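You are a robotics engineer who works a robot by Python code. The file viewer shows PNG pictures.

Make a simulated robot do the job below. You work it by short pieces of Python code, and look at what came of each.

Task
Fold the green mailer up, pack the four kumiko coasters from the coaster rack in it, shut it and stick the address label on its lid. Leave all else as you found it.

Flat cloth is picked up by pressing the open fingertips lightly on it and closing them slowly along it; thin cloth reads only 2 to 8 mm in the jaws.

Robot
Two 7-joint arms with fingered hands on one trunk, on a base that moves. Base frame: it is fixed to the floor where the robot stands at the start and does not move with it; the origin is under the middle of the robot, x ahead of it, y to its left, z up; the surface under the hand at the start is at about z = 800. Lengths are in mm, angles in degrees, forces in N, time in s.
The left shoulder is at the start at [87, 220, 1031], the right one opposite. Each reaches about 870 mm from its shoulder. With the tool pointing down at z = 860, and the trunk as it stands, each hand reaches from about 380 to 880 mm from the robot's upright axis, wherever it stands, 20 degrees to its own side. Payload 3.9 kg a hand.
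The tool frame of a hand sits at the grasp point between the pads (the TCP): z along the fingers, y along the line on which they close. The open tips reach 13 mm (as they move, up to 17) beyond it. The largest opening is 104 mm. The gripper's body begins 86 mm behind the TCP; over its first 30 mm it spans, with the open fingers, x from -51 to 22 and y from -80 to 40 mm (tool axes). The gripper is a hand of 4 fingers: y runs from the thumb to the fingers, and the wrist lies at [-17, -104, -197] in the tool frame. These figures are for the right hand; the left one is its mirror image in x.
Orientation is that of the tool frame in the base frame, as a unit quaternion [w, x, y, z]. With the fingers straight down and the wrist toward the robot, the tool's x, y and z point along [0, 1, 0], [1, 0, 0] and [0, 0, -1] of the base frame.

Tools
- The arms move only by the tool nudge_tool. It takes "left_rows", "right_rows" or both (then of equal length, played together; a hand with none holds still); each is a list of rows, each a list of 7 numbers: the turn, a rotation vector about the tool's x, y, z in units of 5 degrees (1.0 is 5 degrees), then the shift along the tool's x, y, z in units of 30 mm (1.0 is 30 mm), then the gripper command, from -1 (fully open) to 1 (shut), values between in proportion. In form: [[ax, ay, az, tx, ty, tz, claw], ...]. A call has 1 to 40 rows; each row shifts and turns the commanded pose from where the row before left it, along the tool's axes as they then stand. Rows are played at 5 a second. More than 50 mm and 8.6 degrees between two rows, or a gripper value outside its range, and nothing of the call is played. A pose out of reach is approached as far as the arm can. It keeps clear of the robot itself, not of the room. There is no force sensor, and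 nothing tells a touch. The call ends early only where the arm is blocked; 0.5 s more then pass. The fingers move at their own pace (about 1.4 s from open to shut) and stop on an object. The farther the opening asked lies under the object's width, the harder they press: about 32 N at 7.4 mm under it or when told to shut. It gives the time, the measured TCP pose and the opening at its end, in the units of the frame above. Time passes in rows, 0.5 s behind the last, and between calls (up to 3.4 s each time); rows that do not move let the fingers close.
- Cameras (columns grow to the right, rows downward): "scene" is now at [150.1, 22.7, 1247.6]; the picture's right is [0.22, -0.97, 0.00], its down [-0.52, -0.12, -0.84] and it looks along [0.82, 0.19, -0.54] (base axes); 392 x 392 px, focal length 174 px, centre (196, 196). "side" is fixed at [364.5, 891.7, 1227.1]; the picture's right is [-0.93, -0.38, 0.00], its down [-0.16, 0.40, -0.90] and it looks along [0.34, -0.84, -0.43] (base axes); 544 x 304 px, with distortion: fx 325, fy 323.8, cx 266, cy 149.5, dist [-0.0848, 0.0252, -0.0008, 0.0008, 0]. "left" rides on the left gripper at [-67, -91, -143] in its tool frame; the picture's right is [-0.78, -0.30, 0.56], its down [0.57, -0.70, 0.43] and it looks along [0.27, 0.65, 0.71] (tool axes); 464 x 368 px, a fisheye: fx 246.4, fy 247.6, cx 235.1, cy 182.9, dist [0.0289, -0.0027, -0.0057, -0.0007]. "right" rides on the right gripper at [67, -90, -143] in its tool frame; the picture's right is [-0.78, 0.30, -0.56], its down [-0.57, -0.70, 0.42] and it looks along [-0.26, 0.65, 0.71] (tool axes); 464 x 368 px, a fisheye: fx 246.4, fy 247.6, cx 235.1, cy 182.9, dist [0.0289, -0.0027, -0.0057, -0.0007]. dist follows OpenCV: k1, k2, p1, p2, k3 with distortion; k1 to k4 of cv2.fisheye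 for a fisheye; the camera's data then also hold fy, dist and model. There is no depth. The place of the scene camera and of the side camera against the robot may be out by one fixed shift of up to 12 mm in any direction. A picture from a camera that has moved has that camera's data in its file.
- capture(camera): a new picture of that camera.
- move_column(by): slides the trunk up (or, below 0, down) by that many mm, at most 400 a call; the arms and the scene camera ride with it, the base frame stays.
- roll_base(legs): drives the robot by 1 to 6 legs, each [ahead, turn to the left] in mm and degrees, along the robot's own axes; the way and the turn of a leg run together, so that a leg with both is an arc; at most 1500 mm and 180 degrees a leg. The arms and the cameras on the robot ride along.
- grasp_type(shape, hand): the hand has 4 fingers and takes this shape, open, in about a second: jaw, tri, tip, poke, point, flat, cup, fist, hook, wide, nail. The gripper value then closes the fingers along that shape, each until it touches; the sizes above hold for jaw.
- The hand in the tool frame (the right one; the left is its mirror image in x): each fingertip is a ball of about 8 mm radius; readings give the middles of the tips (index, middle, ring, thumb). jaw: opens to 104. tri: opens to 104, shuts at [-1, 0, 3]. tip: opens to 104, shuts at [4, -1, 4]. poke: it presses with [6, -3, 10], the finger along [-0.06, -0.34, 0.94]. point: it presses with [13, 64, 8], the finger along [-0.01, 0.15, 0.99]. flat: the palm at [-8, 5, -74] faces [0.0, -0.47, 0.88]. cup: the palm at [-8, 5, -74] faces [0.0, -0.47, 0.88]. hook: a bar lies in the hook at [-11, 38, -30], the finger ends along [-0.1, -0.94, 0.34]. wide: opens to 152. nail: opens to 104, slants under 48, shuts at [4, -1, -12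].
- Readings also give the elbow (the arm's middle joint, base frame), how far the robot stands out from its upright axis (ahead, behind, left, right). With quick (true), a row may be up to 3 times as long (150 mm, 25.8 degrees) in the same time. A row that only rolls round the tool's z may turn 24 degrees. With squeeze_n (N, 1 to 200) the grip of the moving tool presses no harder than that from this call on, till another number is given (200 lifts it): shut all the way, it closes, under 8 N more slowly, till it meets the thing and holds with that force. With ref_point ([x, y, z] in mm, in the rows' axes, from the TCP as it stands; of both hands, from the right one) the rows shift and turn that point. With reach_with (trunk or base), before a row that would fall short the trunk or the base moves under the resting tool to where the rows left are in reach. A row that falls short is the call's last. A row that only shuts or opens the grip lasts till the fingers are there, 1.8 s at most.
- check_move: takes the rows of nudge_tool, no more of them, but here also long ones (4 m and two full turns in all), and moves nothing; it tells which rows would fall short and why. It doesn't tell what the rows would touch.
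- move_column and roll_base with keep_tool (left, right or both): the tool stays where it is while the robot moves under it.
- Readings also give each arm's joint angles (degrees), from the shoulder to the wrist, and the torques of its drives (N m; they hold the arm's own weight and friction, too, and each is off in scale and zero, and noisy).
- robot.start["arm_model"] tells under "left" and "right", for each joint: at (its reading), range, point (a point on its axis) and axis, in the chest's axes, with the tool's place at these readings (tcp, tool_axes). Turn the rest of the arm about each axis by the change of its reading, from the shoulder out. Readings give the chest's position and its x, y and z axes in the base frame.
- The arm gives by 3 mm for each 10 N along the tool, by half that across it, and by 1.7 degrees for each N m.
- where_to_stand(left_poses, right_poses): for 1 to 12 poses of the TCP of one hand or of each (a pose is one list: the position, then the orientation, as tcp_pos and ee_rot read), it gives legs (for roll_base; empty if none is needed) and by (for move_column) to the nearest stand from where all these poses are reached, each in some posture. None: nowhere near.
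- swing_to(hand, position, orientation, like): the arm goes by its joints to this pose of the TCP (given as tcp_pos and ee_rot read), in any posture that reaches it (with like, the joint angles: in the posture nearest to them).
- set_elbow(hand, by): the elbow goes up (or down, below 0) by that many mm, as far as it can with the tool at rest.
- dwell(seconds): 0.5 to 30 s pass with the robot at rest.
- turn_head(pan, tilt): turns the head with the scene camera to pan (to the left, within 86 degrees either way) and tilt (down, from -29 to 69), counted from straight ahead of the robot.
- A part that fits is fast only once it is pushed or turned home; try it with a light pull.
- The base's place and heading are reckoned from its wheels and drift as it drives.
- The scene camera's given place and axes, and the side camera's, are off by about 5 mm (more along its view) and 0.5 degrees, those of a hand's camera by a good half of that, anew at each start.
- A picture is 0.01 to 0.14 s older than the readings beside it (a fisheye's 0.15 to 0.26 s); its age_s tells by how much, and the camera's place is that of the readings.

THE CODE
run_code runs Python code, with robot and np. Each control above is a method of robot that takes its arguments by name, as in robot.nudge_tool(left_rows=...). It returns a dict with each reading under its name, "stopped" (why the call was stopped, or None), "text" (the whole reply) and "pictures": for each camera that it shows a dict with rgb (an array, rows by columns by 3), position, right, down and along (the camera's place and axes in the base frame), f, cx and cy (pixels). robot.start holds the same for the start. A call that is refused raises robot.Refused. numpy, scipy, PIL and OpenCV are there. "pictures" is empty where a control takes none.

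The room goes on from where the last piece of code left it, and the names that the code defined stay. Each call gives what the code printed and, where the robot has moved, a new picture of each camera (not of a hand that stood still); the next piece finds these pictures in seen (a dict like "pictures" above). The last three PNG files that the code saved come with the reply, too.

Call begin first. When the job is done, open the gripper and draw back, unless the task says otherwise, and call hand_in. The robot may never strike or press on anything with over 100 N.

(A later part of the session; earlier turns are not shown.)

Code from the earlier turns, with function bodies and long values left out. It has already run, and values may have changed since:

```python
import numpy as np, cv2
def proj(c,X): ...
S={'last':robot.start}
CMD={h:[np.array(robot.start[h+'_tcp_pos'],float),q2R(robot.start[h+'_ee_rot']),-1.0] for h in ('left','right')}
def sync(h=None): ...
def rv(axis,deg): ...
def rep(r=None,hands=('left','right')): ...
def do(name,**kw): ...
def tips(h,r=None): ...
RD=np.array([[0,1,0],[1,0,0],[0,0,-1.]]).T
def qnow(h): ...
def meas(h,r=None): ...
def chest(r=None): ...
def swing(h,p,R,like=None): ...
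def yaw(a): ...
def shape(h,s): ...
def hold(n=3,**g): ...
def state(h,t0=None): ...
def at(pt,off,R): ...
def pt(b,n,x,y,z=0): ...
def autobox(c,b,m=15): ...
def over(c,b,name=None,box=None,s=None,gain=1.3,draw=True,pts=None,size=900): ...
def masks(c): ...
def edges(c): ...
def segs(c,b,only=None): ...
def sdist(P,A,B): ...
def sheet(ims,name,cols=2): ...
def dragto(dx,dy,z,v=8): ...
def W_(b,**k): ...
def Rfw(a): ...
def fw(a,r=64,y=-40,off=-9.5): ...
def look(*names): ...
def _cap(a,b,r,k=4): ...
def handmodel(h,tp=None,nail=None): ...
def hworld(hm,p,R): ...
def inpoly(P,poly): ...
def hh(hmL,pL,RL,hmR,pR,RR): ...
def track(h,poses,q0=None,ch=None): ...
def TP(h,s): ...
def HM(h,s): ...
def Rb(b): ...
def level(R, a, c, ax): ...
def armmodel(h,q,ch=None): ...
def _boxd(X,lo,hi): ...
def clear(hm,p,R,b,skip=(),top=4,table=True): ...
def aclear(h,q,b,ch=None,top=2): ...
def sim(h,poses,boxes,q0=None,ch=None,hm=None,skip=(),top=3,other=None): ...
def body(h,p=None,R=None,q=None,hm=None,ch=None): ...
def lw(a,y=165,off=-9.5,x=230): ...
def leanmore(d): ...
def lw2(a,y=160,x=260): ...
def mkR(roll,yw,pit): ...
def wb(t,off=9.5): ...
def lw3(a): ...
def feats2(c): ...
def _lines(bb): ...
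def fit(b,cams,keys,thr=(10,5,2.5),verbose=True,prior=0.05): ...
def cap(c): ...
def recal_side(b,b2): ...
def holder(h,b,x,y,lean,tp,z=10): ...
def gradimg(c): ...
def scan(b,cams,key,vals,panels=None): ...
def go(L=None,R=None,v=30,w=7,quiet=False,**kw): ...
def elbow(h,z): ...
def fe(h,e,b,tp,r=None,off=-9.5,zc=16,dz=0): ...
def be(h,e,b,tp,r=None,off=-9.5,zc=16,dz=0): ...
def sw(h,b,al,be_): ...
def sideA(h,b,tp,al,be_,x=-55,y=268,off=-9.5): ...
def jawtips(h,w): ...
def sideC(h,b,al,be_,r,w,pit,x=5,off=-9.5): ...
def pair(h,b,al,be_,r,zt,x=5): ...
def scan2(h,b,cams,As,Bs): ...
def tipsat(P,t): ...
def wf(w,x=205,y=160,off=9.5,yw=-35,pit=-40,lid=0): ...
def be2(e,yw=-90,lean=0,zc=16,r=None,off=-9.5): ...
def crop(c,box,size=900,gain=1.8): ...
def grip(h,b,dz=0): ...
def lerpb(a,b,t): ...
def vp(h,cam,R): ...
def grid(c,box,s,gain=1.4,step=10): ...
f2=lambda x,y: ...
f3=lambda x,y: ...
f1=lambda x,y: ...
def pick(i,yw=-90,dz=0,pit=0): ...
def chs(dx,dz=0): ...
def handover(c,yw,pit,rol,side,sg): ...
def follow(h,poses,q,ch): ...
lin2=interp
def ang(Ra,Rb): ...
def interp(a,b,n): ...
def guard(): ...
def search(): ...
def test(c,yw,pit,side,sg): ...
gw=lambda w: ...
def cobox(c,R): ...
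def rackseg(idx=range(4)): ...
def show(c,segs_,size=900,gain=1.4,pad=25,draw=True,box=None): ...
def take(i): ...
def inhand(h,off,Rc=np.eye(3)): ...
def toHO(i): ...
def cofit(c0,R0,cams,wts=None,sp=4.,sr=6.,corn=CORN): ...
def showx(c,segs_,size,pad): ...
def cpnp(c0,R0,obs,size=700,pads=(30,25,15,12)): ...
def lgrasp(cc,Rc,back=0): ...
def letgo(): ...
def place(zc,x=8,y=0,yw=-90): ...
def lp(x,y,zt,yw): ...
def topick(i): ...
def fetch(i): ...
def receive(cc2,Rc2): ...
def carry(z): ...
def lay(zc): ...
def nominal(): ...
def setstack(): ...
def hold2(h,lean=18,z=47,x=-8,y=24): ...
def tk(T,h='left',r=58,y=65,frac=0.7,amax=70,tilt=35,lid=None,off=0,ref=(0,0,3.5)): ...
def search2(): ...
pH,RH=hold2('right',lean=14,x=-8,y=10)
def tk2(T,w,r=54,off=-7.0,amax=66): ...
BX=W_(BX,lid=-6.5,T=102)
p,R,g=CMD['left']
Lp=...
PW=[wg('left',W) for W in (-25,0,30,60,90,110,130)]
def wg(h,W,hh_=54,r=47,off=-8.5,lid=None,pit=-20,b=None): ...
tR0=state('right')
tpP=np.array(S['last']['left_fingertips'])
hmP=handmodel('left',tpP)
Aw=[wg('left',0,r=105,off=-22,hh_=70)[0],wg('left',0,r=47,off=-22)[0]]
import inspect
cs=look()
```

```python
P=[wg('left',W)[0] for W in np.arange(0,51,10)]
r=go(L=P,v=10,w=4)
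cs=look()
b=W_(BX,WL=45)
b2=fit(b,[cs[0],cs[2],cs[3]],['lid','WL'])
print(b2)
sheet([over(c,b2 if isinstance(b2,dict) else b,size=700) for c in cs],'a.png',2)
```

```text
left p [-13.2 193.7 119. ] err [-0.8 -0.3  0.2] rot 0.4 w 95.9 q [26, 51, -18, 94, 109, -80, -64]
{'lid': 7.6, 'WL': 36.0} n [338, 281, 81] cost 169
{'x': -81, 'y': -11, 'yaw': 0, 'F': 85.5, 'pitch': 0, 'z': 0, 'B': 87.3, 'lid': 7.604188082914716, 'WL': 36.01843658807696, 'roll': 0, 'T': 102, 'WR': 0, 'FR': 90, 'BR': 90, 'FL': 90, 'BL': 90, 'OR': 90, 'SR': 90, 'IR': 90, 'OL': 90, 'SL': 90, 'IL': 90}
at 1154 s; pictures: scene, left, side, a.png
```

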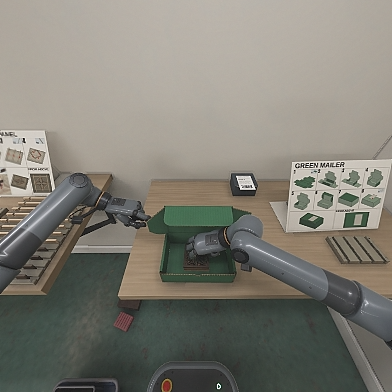

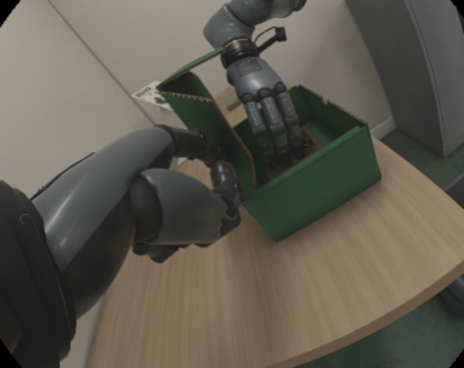

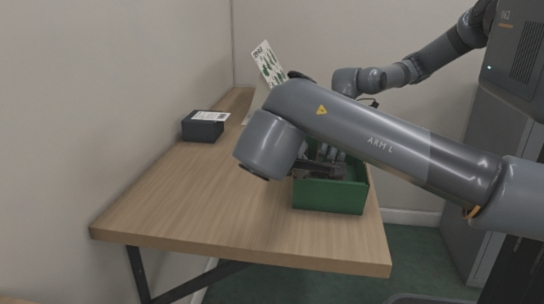

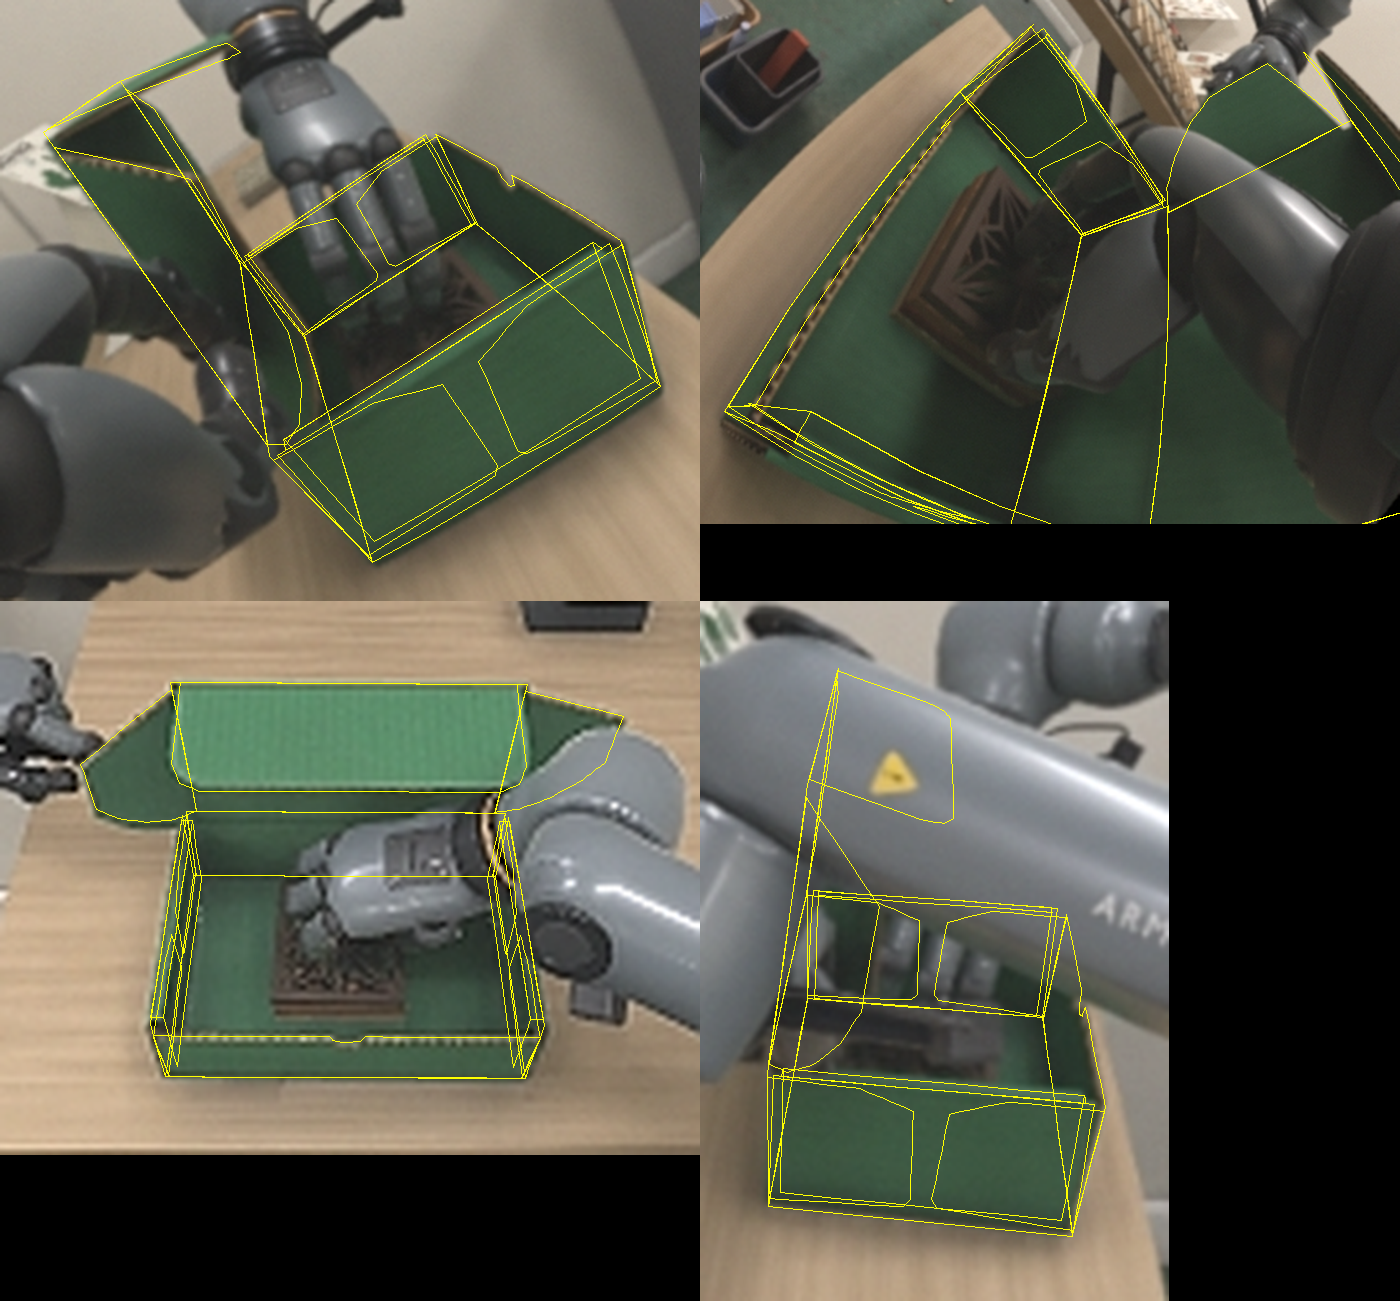

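```python
P=[wg('left',W,lid=l)[0] for W,l in [(55,-4),(60,-2),(70,0),(80,0),(90,-1)]]
r=go(L=P,v=10,w=4)
cs=look()
b=W_(BX,WL=88,lid=0)
b2=fit(b,[cs[0],cs[2],cs[3]],['lid','WL'])
sheet([over(c,b2,size=700) for c in cs],'a.png',2)
```

```text
left p [-45.  167.2 119.4] err [-2.   0.5  1.2] rot 0.4 w 0.0 q [14, 56, -16, 112, 103, -64, -53]
{'lid': 7.0, 'WL': 106.0} n [336, 276, 141] cost 137
at 1156 s; pictures: scene, left, side, a.png
```

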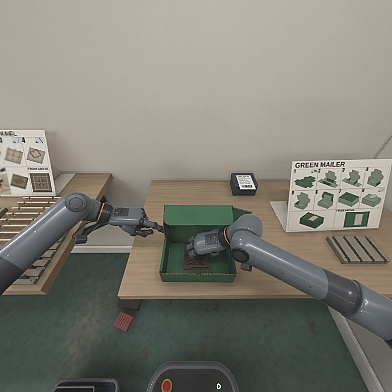

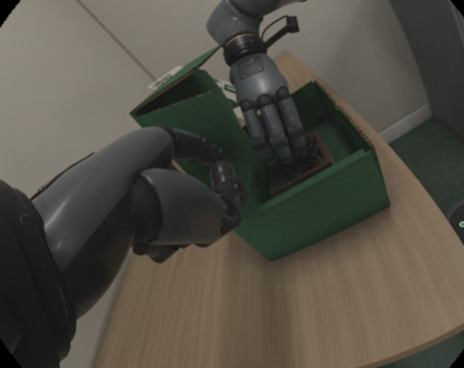

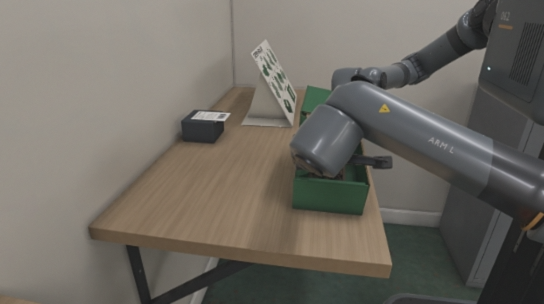

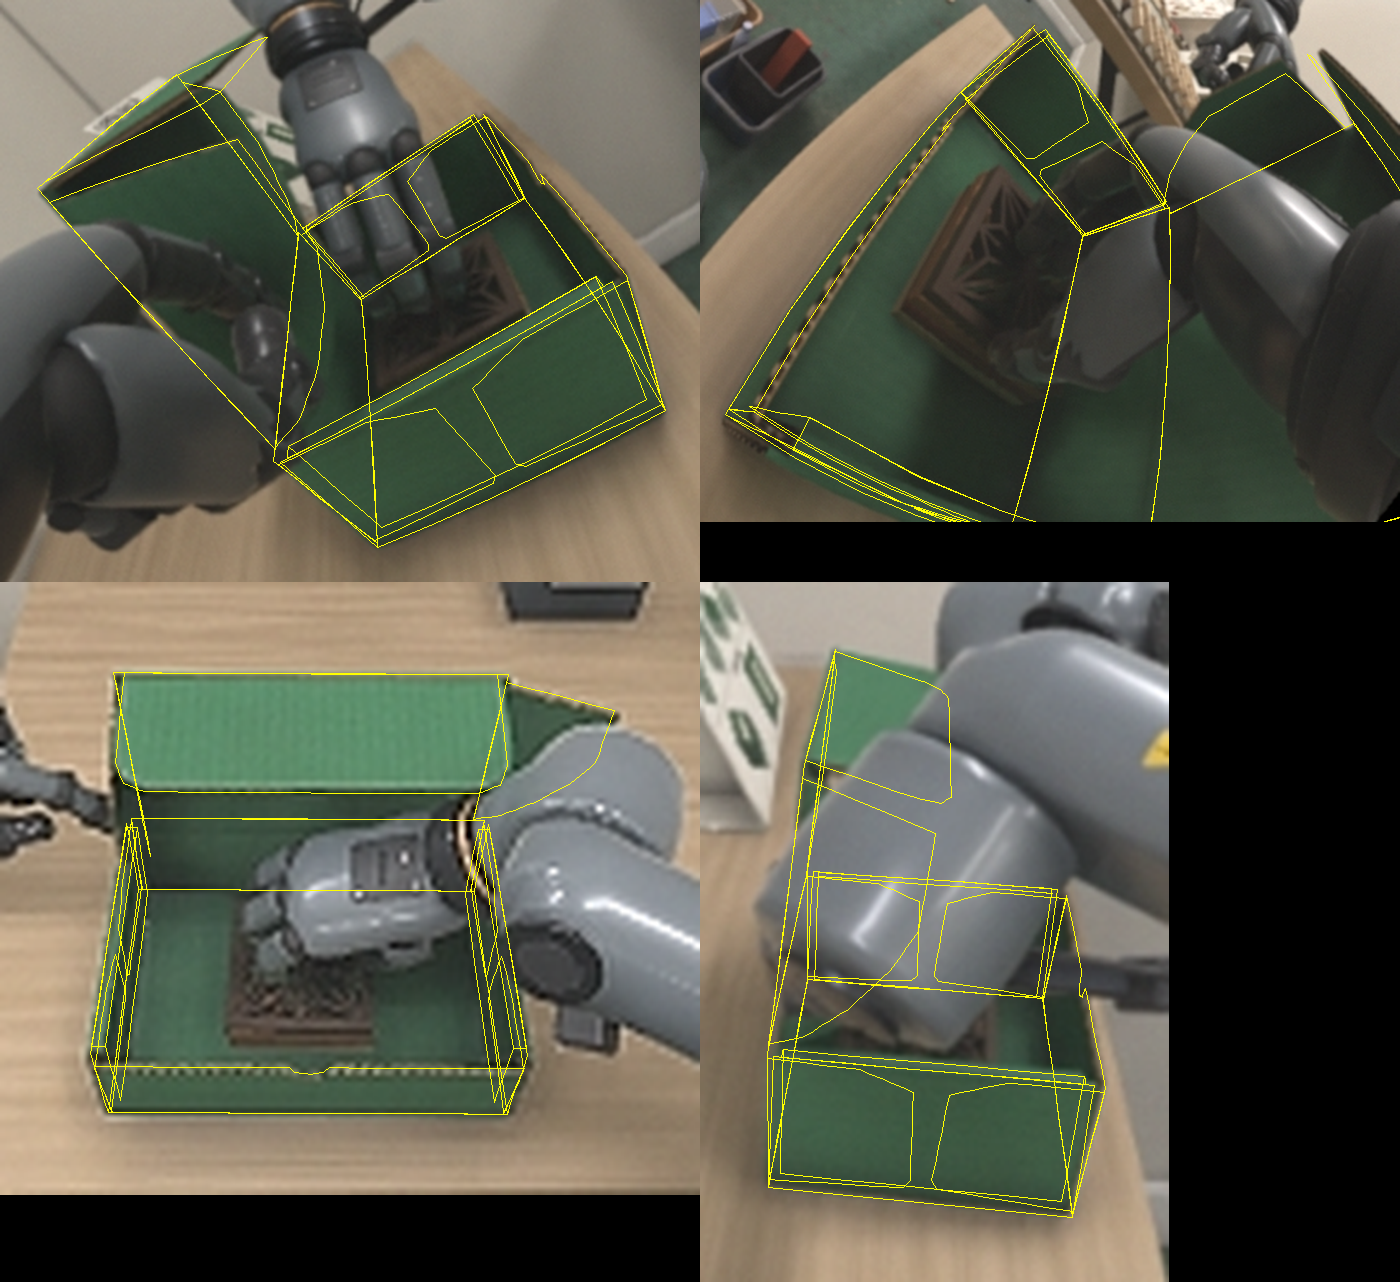

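```python
P=[wg('left',W,lid=l)[0] for W,l in [(97,1),(104,1),(110,1),(116,1)]]
r=go(L=P,v=8,w=4)
cs=look()
b=W_(BX,WL=114,lid=3)
b['lid']=scan(b,[cs[0],cs[2],cs[3]],'lid',np.arange(-12,14,1.))
b['WL']=scan(b,[cs[0],cs[2]],'WL',np.arange(95,135,1.))
print(b['lid'],b['WL'])
print(tips('left'))
sheet([over(c,b,size=700) for c in cs],'a.png',2)
```

```text
left p [-52.9 146.1 117.8] err [-1.4  1.3  1.2] rot 0.6 w 96.1 q [10, 57, -18, 120, 94, -54, -42]
lid best 5.0 per cam [np.float64(13.0), np.float64(8.0), np.float64(5.0)]
WL best 95.0 per cam [np.float64(132.0), np.float64(95.0)]
5.0 95.0
[[-46.58899121  85.73415661 139.53686452]
 [-50.7468721  174.55715645 167.29486744]
 [-33.76561496 184.38472703 171.1608424 ]
 [-65.00684131 122.83929891 152.57493232]]
at 1158 s; pictures: scene, left, side, a.png
```

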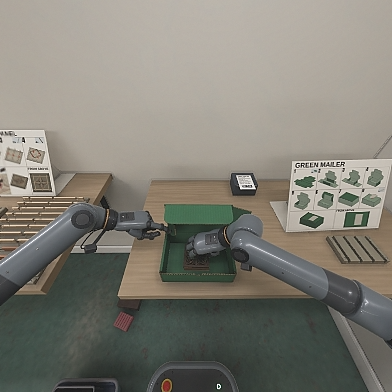

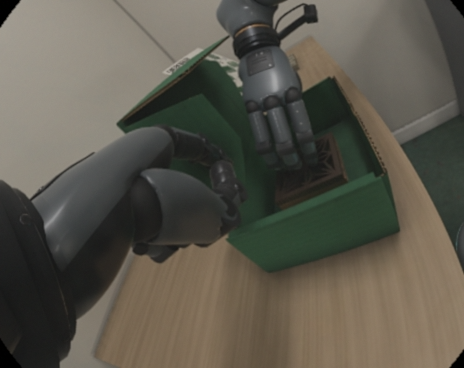

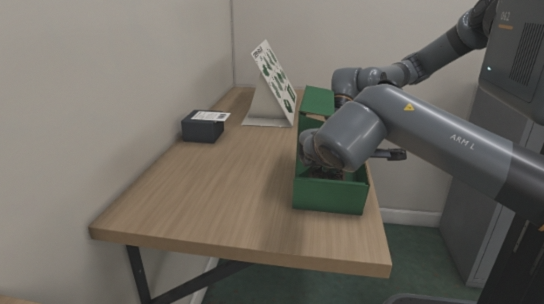

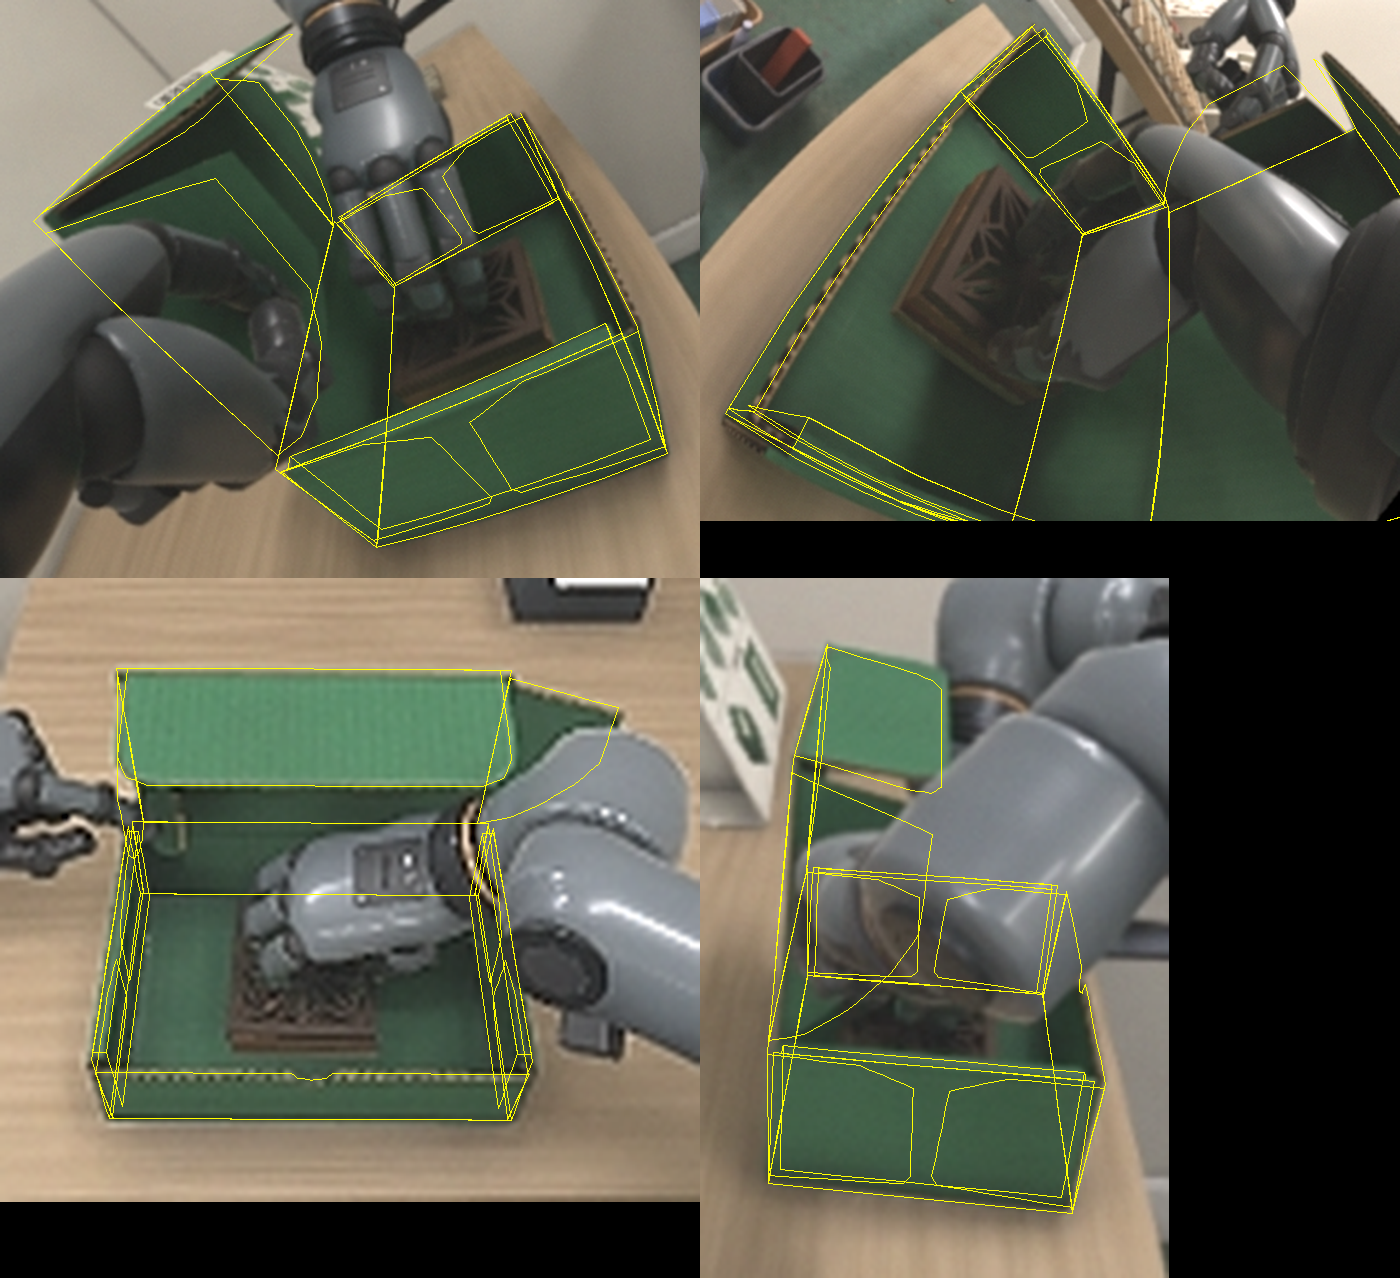

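```python
def wpts(b,n,Ws):
    s=1 if n=='WL' else -1
    return [pt(W_(b,**{n:W}),n,274,s*177.5,0) for W in Ws]
from PIL import Image, ImageDraw
def wshow(c,b,n,Ws,half=45,size=650,gain=1.8):
    px=np.array([np.ravel(proj(c,np.array(p))) for p in wpts(b,n,Ws)])
    m=px.mean(0); box=[int(m[0]-half),int(m[1]-half),int(m[0]+half),int(m[1]+half)]
    rgb=c['rgb'] if isinstance(c,dict) and 'rgb' in c else None
    im=Image.fromarray(np.clip(rgb.astype(float)*gain,0,255).astype(np.uint8)).crop(box).resize((size,size),Image.BICUBIC)
    d=ImageDraw.Draw(im); k=size/(2*half)
    for W,p in zip(Ws,px):
        u,v=(p[0]+.5-box[0])*k,(p[1]+.5-box[1])*k
        d.ellipse([u-2,v-2,u+2,v+2],fill=(255,255,0)); d.text((u+3,v+2),str(W),fill=(255,80,80))
    return im
b['lid']=6
Ws=list(range(90,141,10))
sheet([wshow(c,b,'WL',Ws,half=h) for c,h in zip(cs[:3],(45,45,25))],'a.png',3)
```

```text
at 1158 s; pictures: a.png
```

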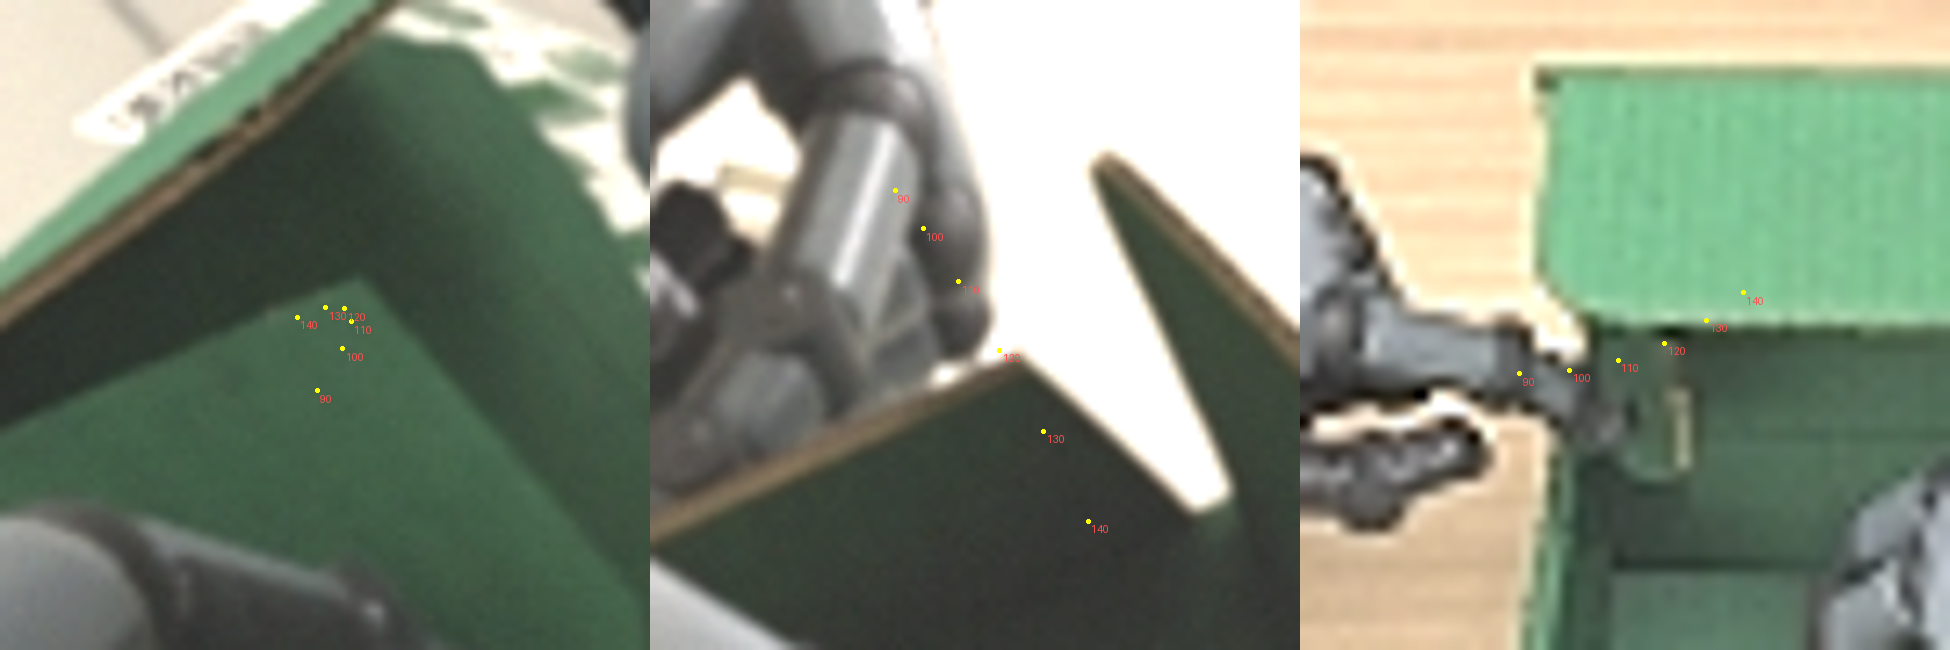

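```python
P=[wg('left',W,lid=l)[0] for W,l in [(120,1),(123.5,1)]]
r=go(L=P,v=6,w=4)
cs=look()
b=W_(BX,WL=128,lid=5)
b['lid']=scan(b,[cs[2],cs[3]],'lid',np.arange(-12,14,1.))
ims=[wshow(c,b,'WL',Ws,half=h) for c,h in zip(cs[:3],(45,45,25))]
P=[wg('left',W,lid=l)[0] for W,l in [(116,1),(104,1),(90,1),(78,0),(68,-2)]]
r=go(L=P,v=10,w=5)
hold(4)
cs=look()
b['lid']=scan(b,[cs[2],cs[3]],'lid',np.arange(-12,14,1.))
ims+=[wshow(c,b,'WL',list(range(70,111,10)),half=h) for c,h in zip(cs[:3],(45,45,25))]
sheet(ims,'a.png',3)
```

```text
left p [-52.9 137.7 115.6] err [-1.4 -0.9 -0.9] rot 0.2 w 0.0 q [10, 57, -19, 122, 90, -52, -38]
lid best 1.0 per cam [np.float64(4.0), np.float64(1.0)]
left p [-30.6 182.1 119.1] err [-1.5 -1.1  0.7] rot 0.4 w 0.0 q [20, 54, -17, 104, 108, -72, -61]
Traceback (most recent call last):
  File "code183", line 9, in <module>
    hold(4)
    ~~~~^^^
  File "code16", line 17, in hold
    r=do('nudge_tool',**{h+'_rows':v for h,v in a.items()},**kw)
Refused: give rows for one hand, or as many for the one as for the other
at 1161 s; pictures: scene, left, side
```

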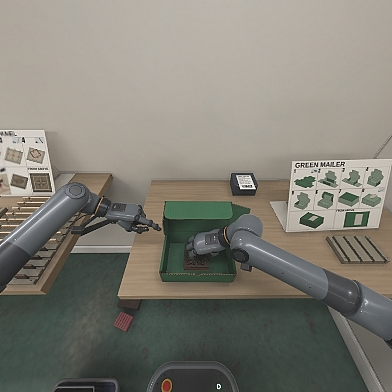

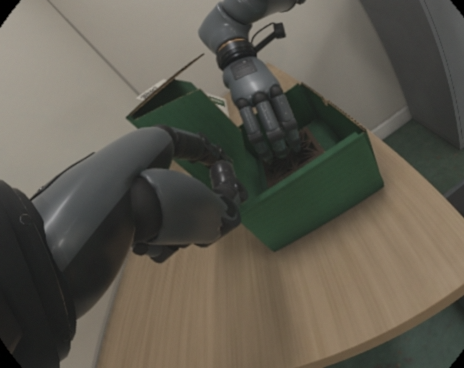

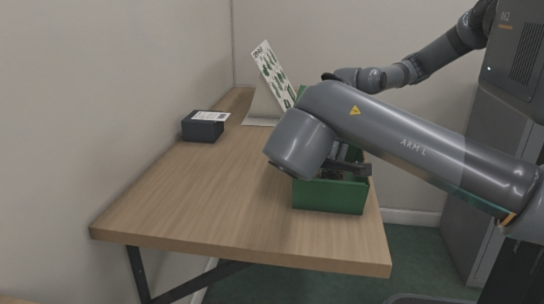

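```python
cs=look()
b['lid']=scan(b,[cs[0],cs[2]],'lid',np.arange(-12,14,1.))
ims+=[wshow(c,b,'WL',list(range(70,111,10)),half=h) for c,h in zip(cs[:3],(45,45,25))]
sheet(ims,'a.png',3)
sheet([over(c,W_(b,WL=92),size=700) for c in cs],'b.png',2)
```

```text
lid best 0.0 per cam [np.float64(9.0), np.float64(2.0)]
at 1162 s; pictures: scene, side, a.png, b.png
```

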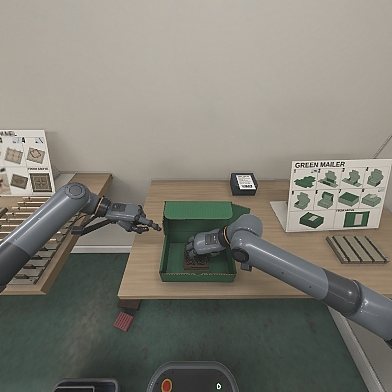

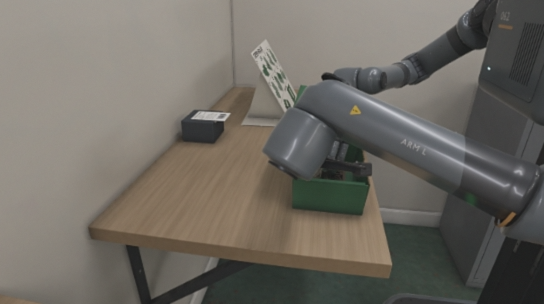

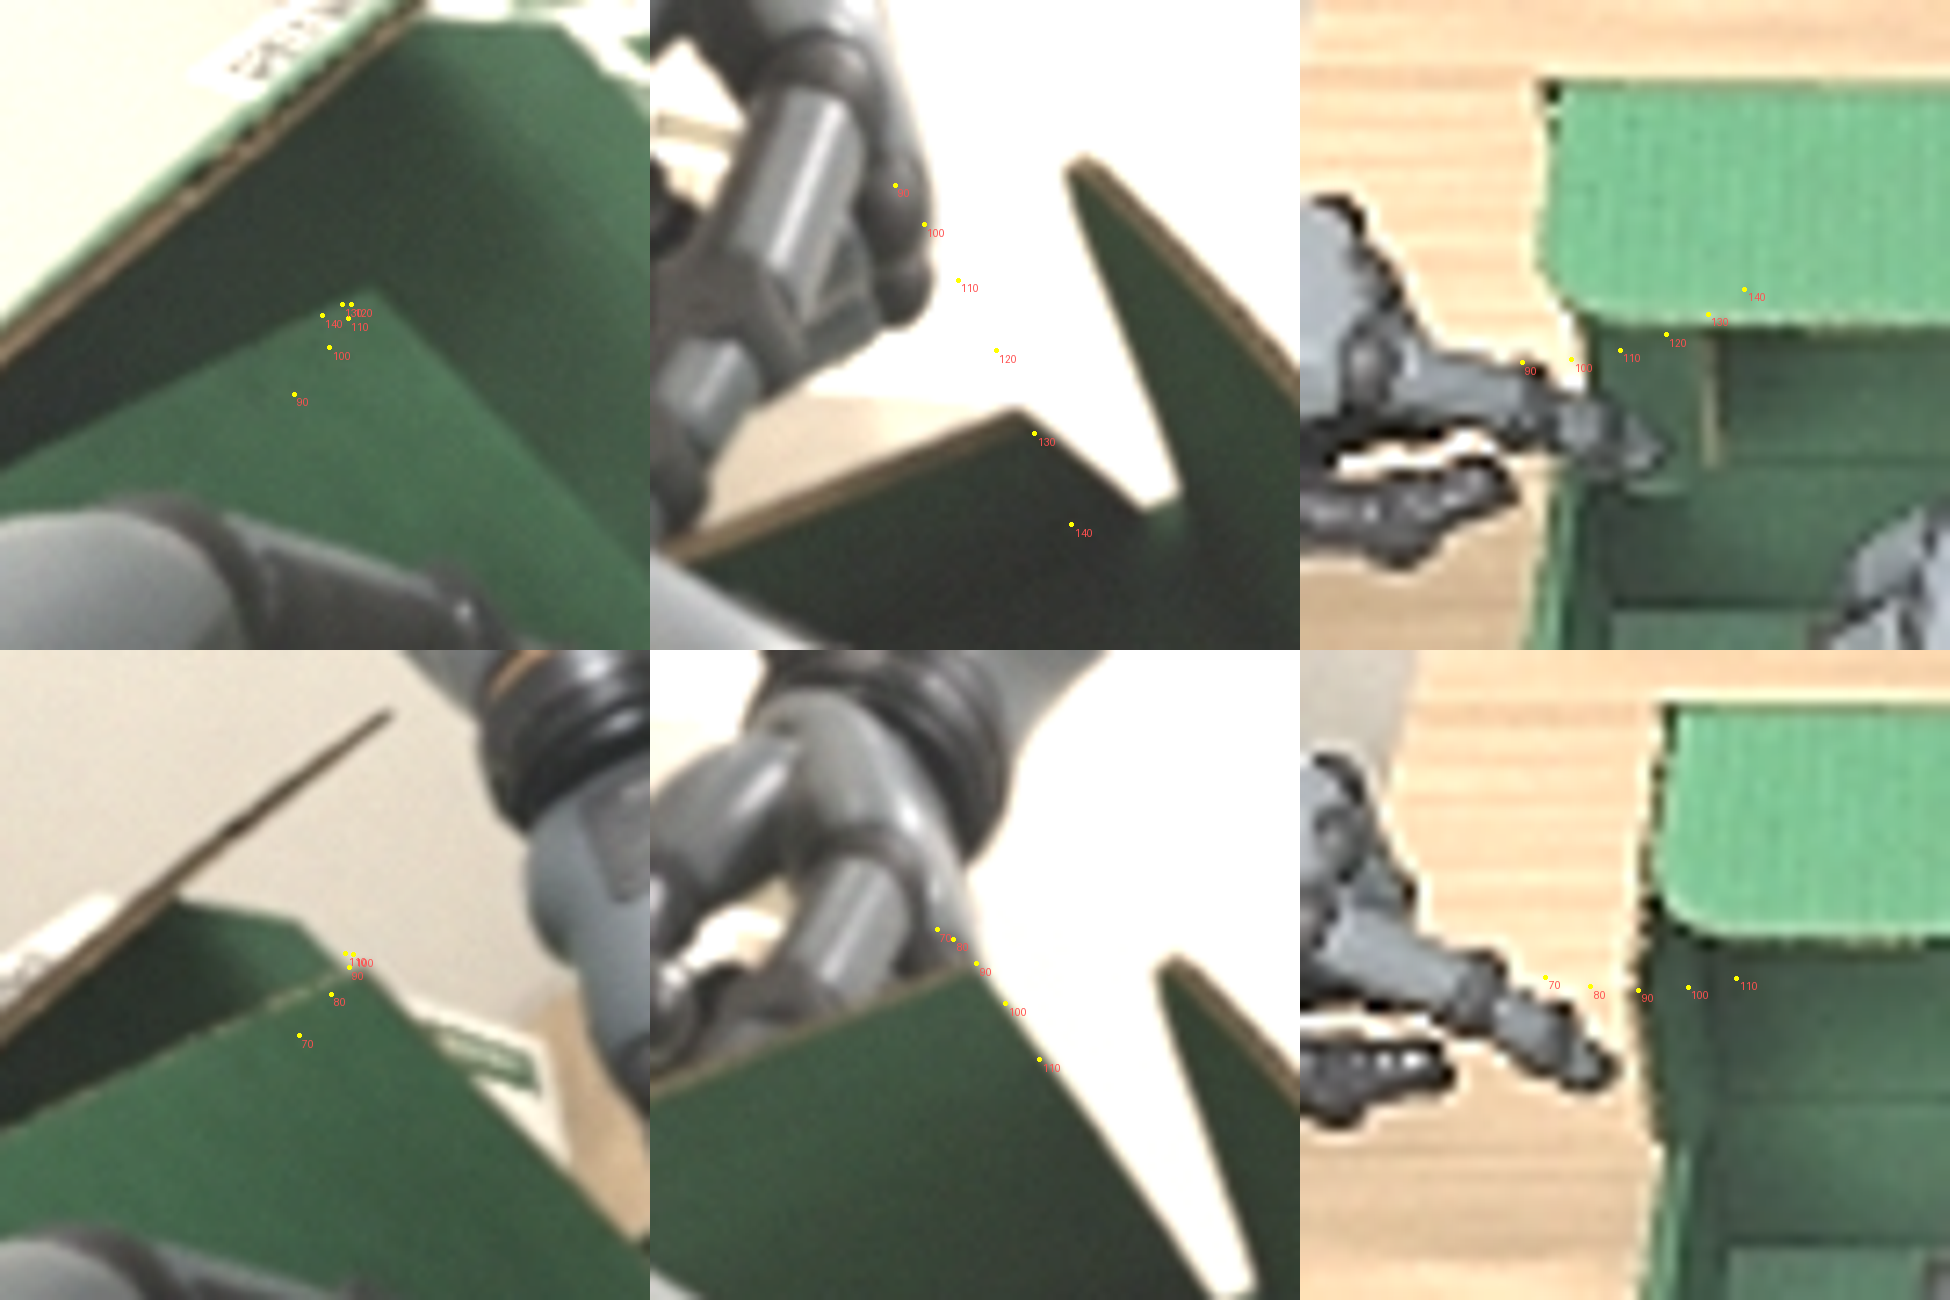

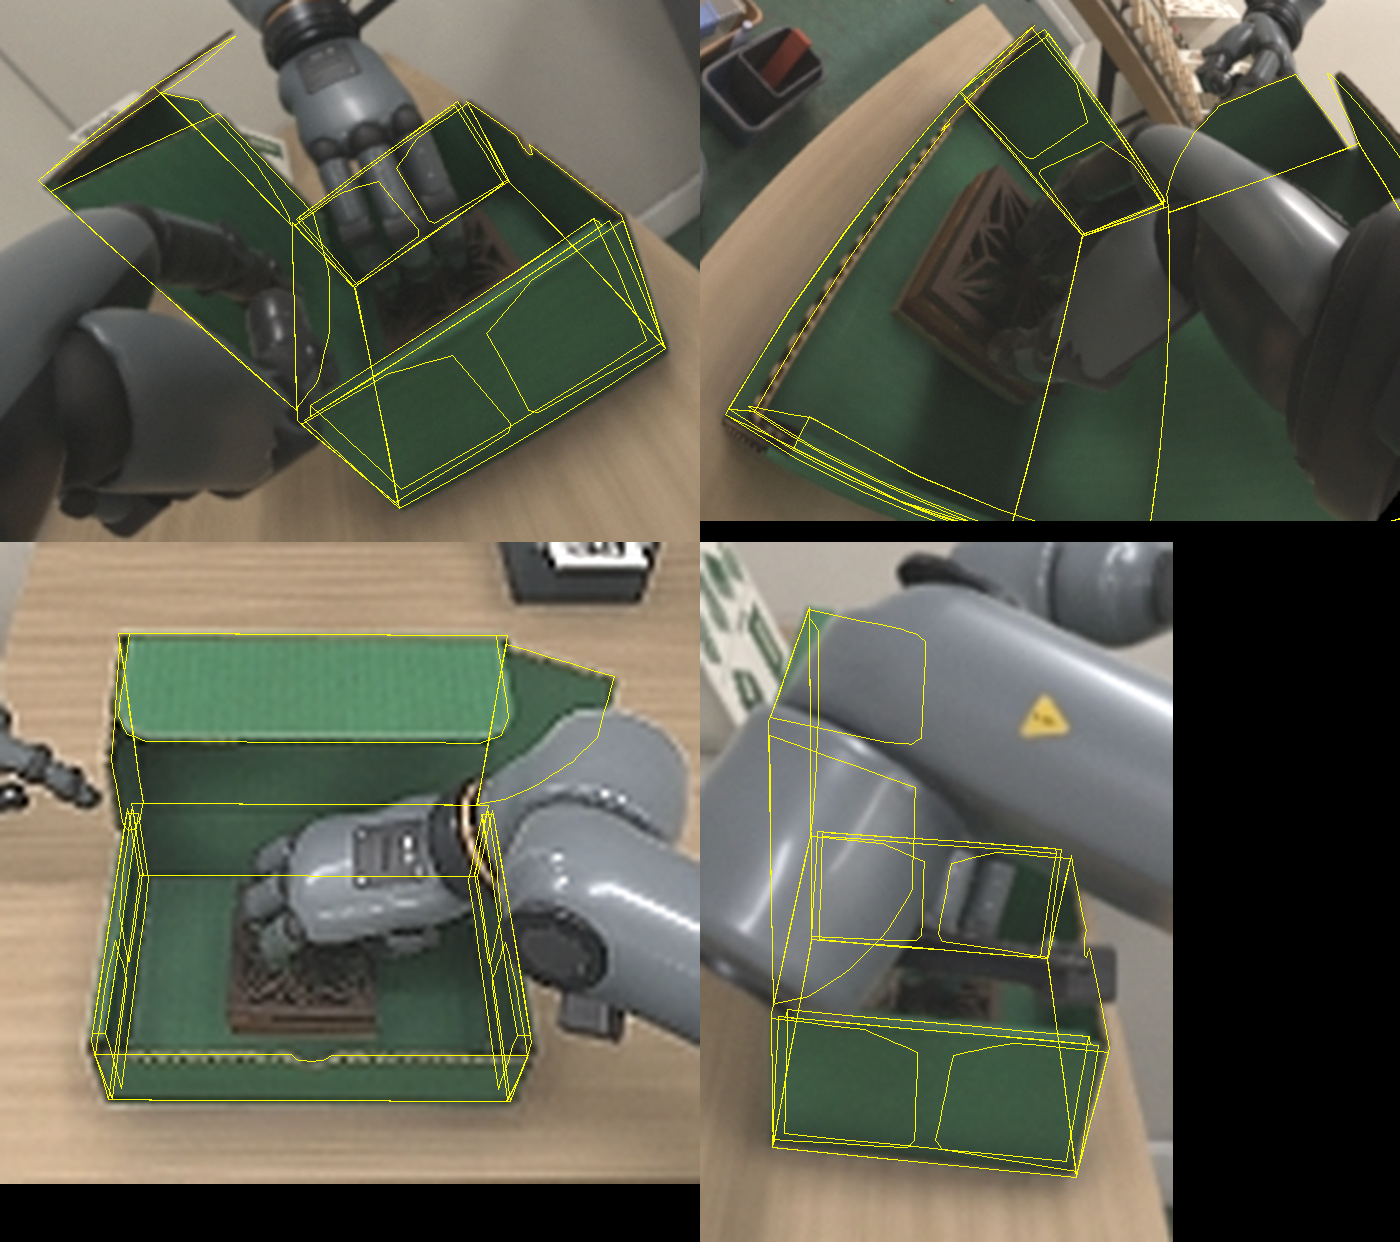

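```python
P=[wg('left',W,lid=l)[0] for W,l in [(78,0),(90,1),(104,1),(116,1),(123,1),(128,0.5)]]
r=go(L=P,v=9,w=5)
cs=look()
b['lid']=scan(b,[cs[2],cs[3]],'lid',np.arange(-12,14,1.))
ims=[wshow(c,b,'WL',Ws,half=h) for c,h in zip(cs[:3],(45,45,25))]
P=[wg('left',W,lid=l)[0] for W,l in [(116,1),(104,1),(90,1),(78,0),(68,-2)]]
r=go(L=P,v=10,w=5)
do('dwell',seconds=0.6)
cs=look()
b['lid']=scan(W_(b,WL=93),[cs[1],cs[2]],'lid',np.arange(-12,14,1.))
ims+=[wshow(c,b,'WL',list(range(70,111,10)),half=h) for c,h in zip(cs[:3],(45,45,25))]
sheet(ims,'a.png',3)
```

```text
left p [-51.  135.7 117. ] err [-0.3  0.7  0.1] rot 0.6 w 96.3 q [10, 57, -20, 123, 89, -50, -37]
lid best -1.0 per cam [np.float64(1.0), np.float64(-2.0)]
left p [-29.2 182.9 119.3] err [-0.1 -0.4  0.9] rot 0.4 w 0.2 q [20, 54, -17, 104, 108, -72, -61]
lid best 1.0 per cam [np.float64(-3.0), np.float64(0.0)]
at 1168 s; pictures: scene, side, a.png
```

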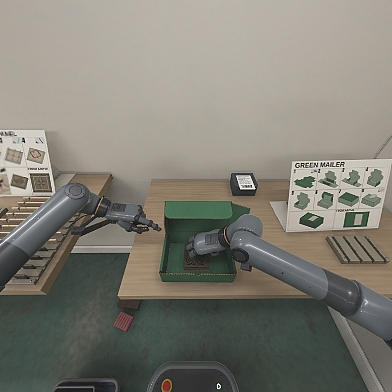

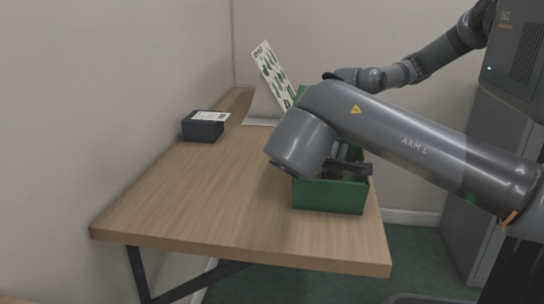

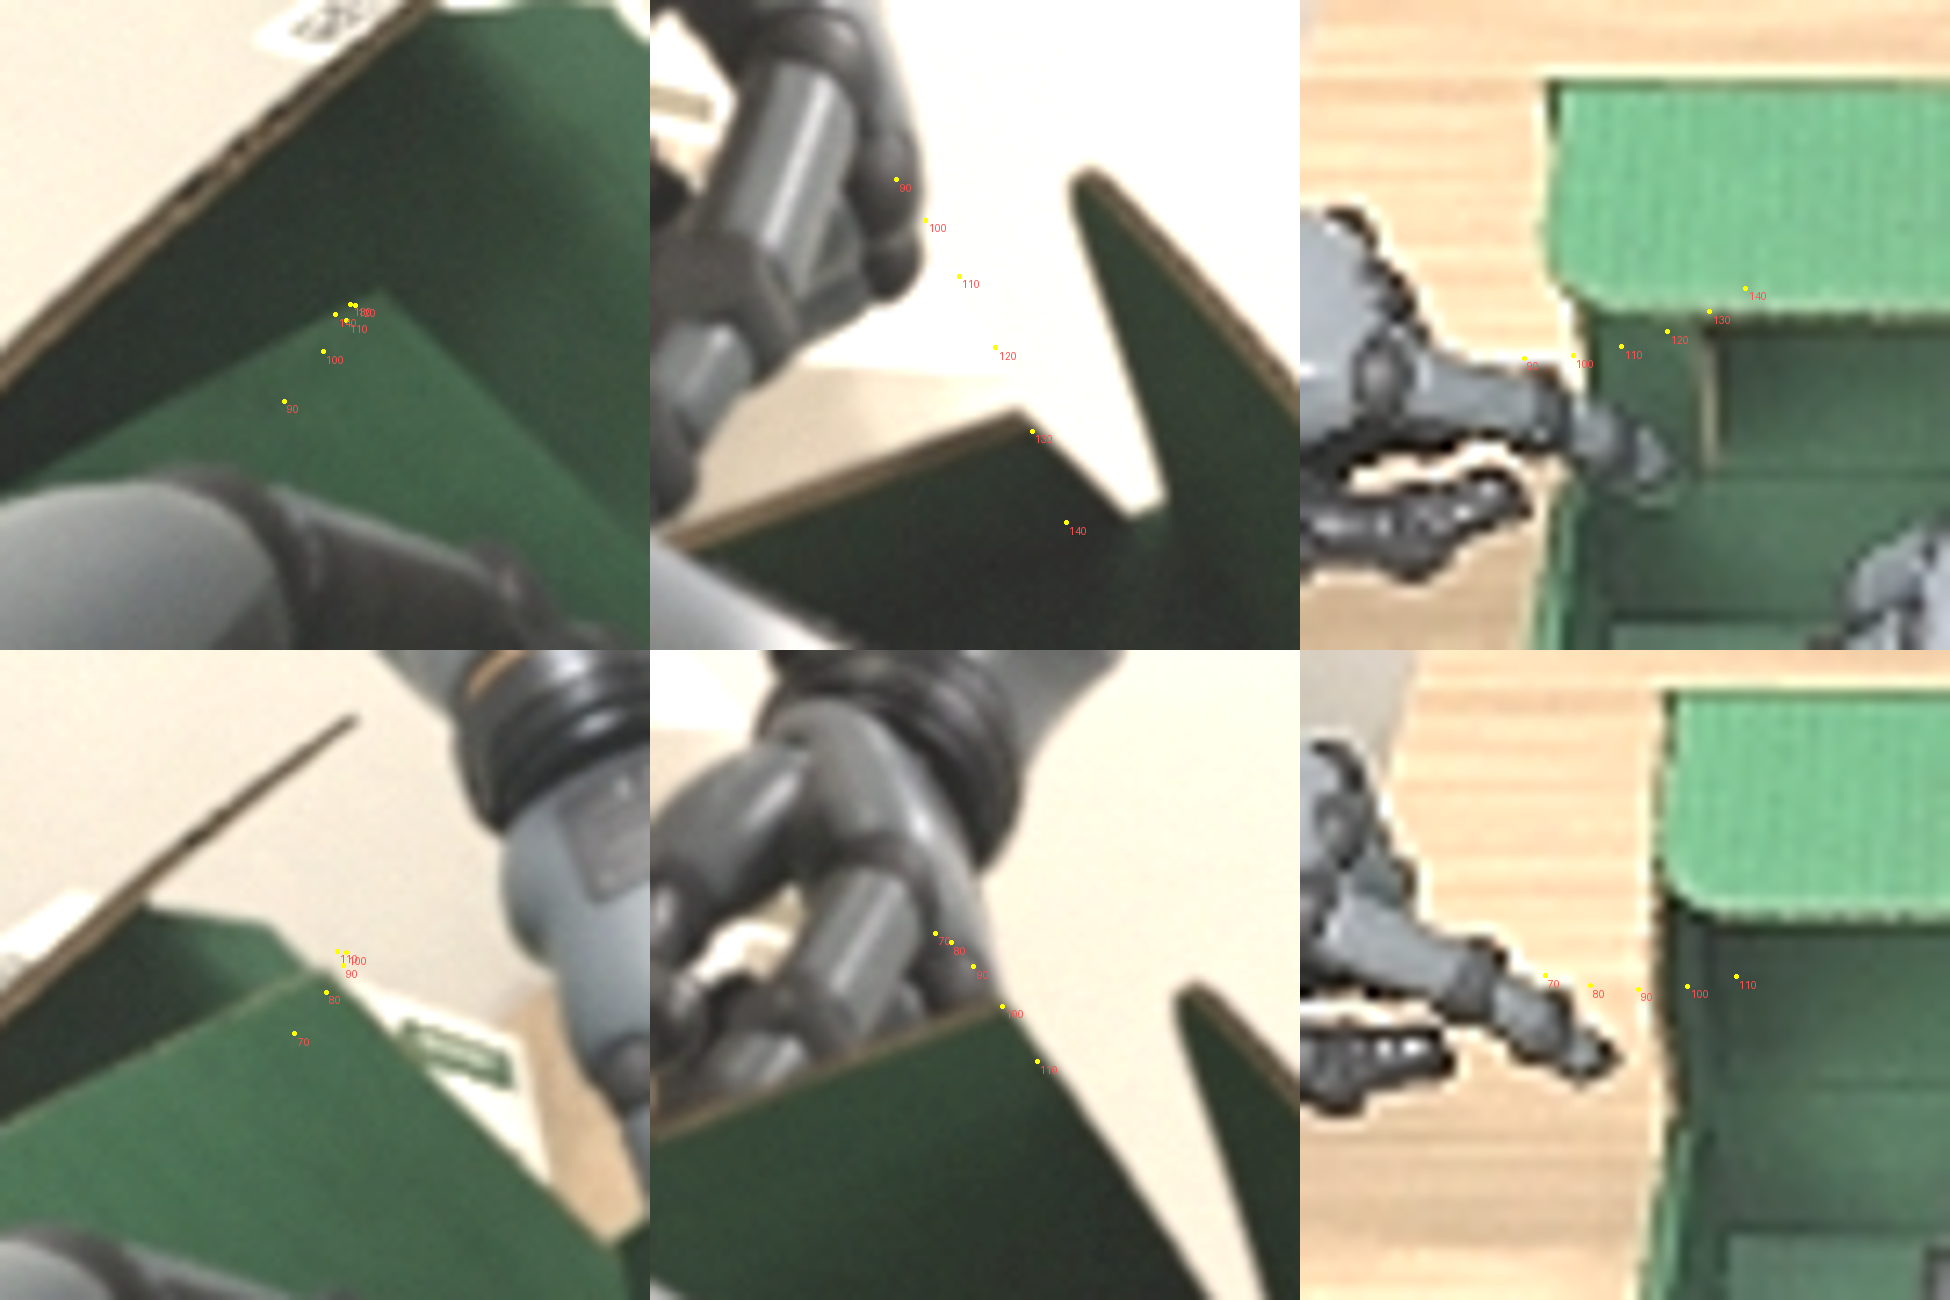

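```python
BX.update(WL=93.5,lid=-1.5)
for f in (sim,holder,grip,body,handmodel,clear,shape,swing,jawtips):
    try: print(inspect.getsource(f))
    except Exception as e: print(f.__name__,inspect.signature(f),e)
```

```text
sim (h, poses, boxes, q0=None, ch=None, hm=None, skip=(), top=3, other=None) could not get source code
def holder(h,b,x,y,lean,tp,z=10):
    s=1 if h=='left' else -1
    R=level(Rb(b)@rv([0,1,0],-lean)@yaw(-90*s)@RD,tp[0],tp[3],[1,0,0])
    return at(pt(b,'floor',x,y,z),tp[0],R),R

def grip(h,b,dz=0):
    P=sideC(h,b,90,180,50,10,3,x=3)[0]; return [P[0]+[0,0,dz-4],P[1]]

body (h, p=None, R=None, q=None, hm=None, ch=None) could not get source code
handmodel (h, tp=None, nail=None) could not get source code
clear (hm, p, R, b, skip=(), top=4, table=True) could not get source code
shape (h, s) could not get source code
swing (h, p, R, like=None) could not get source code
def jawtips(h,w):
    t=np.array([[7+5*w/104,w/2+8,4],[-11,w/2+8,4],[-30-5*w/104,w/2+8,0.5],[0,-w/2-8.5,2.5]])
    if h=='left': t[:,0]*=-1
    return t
at 1168 s; pictures: none, as the robot has not moved
```

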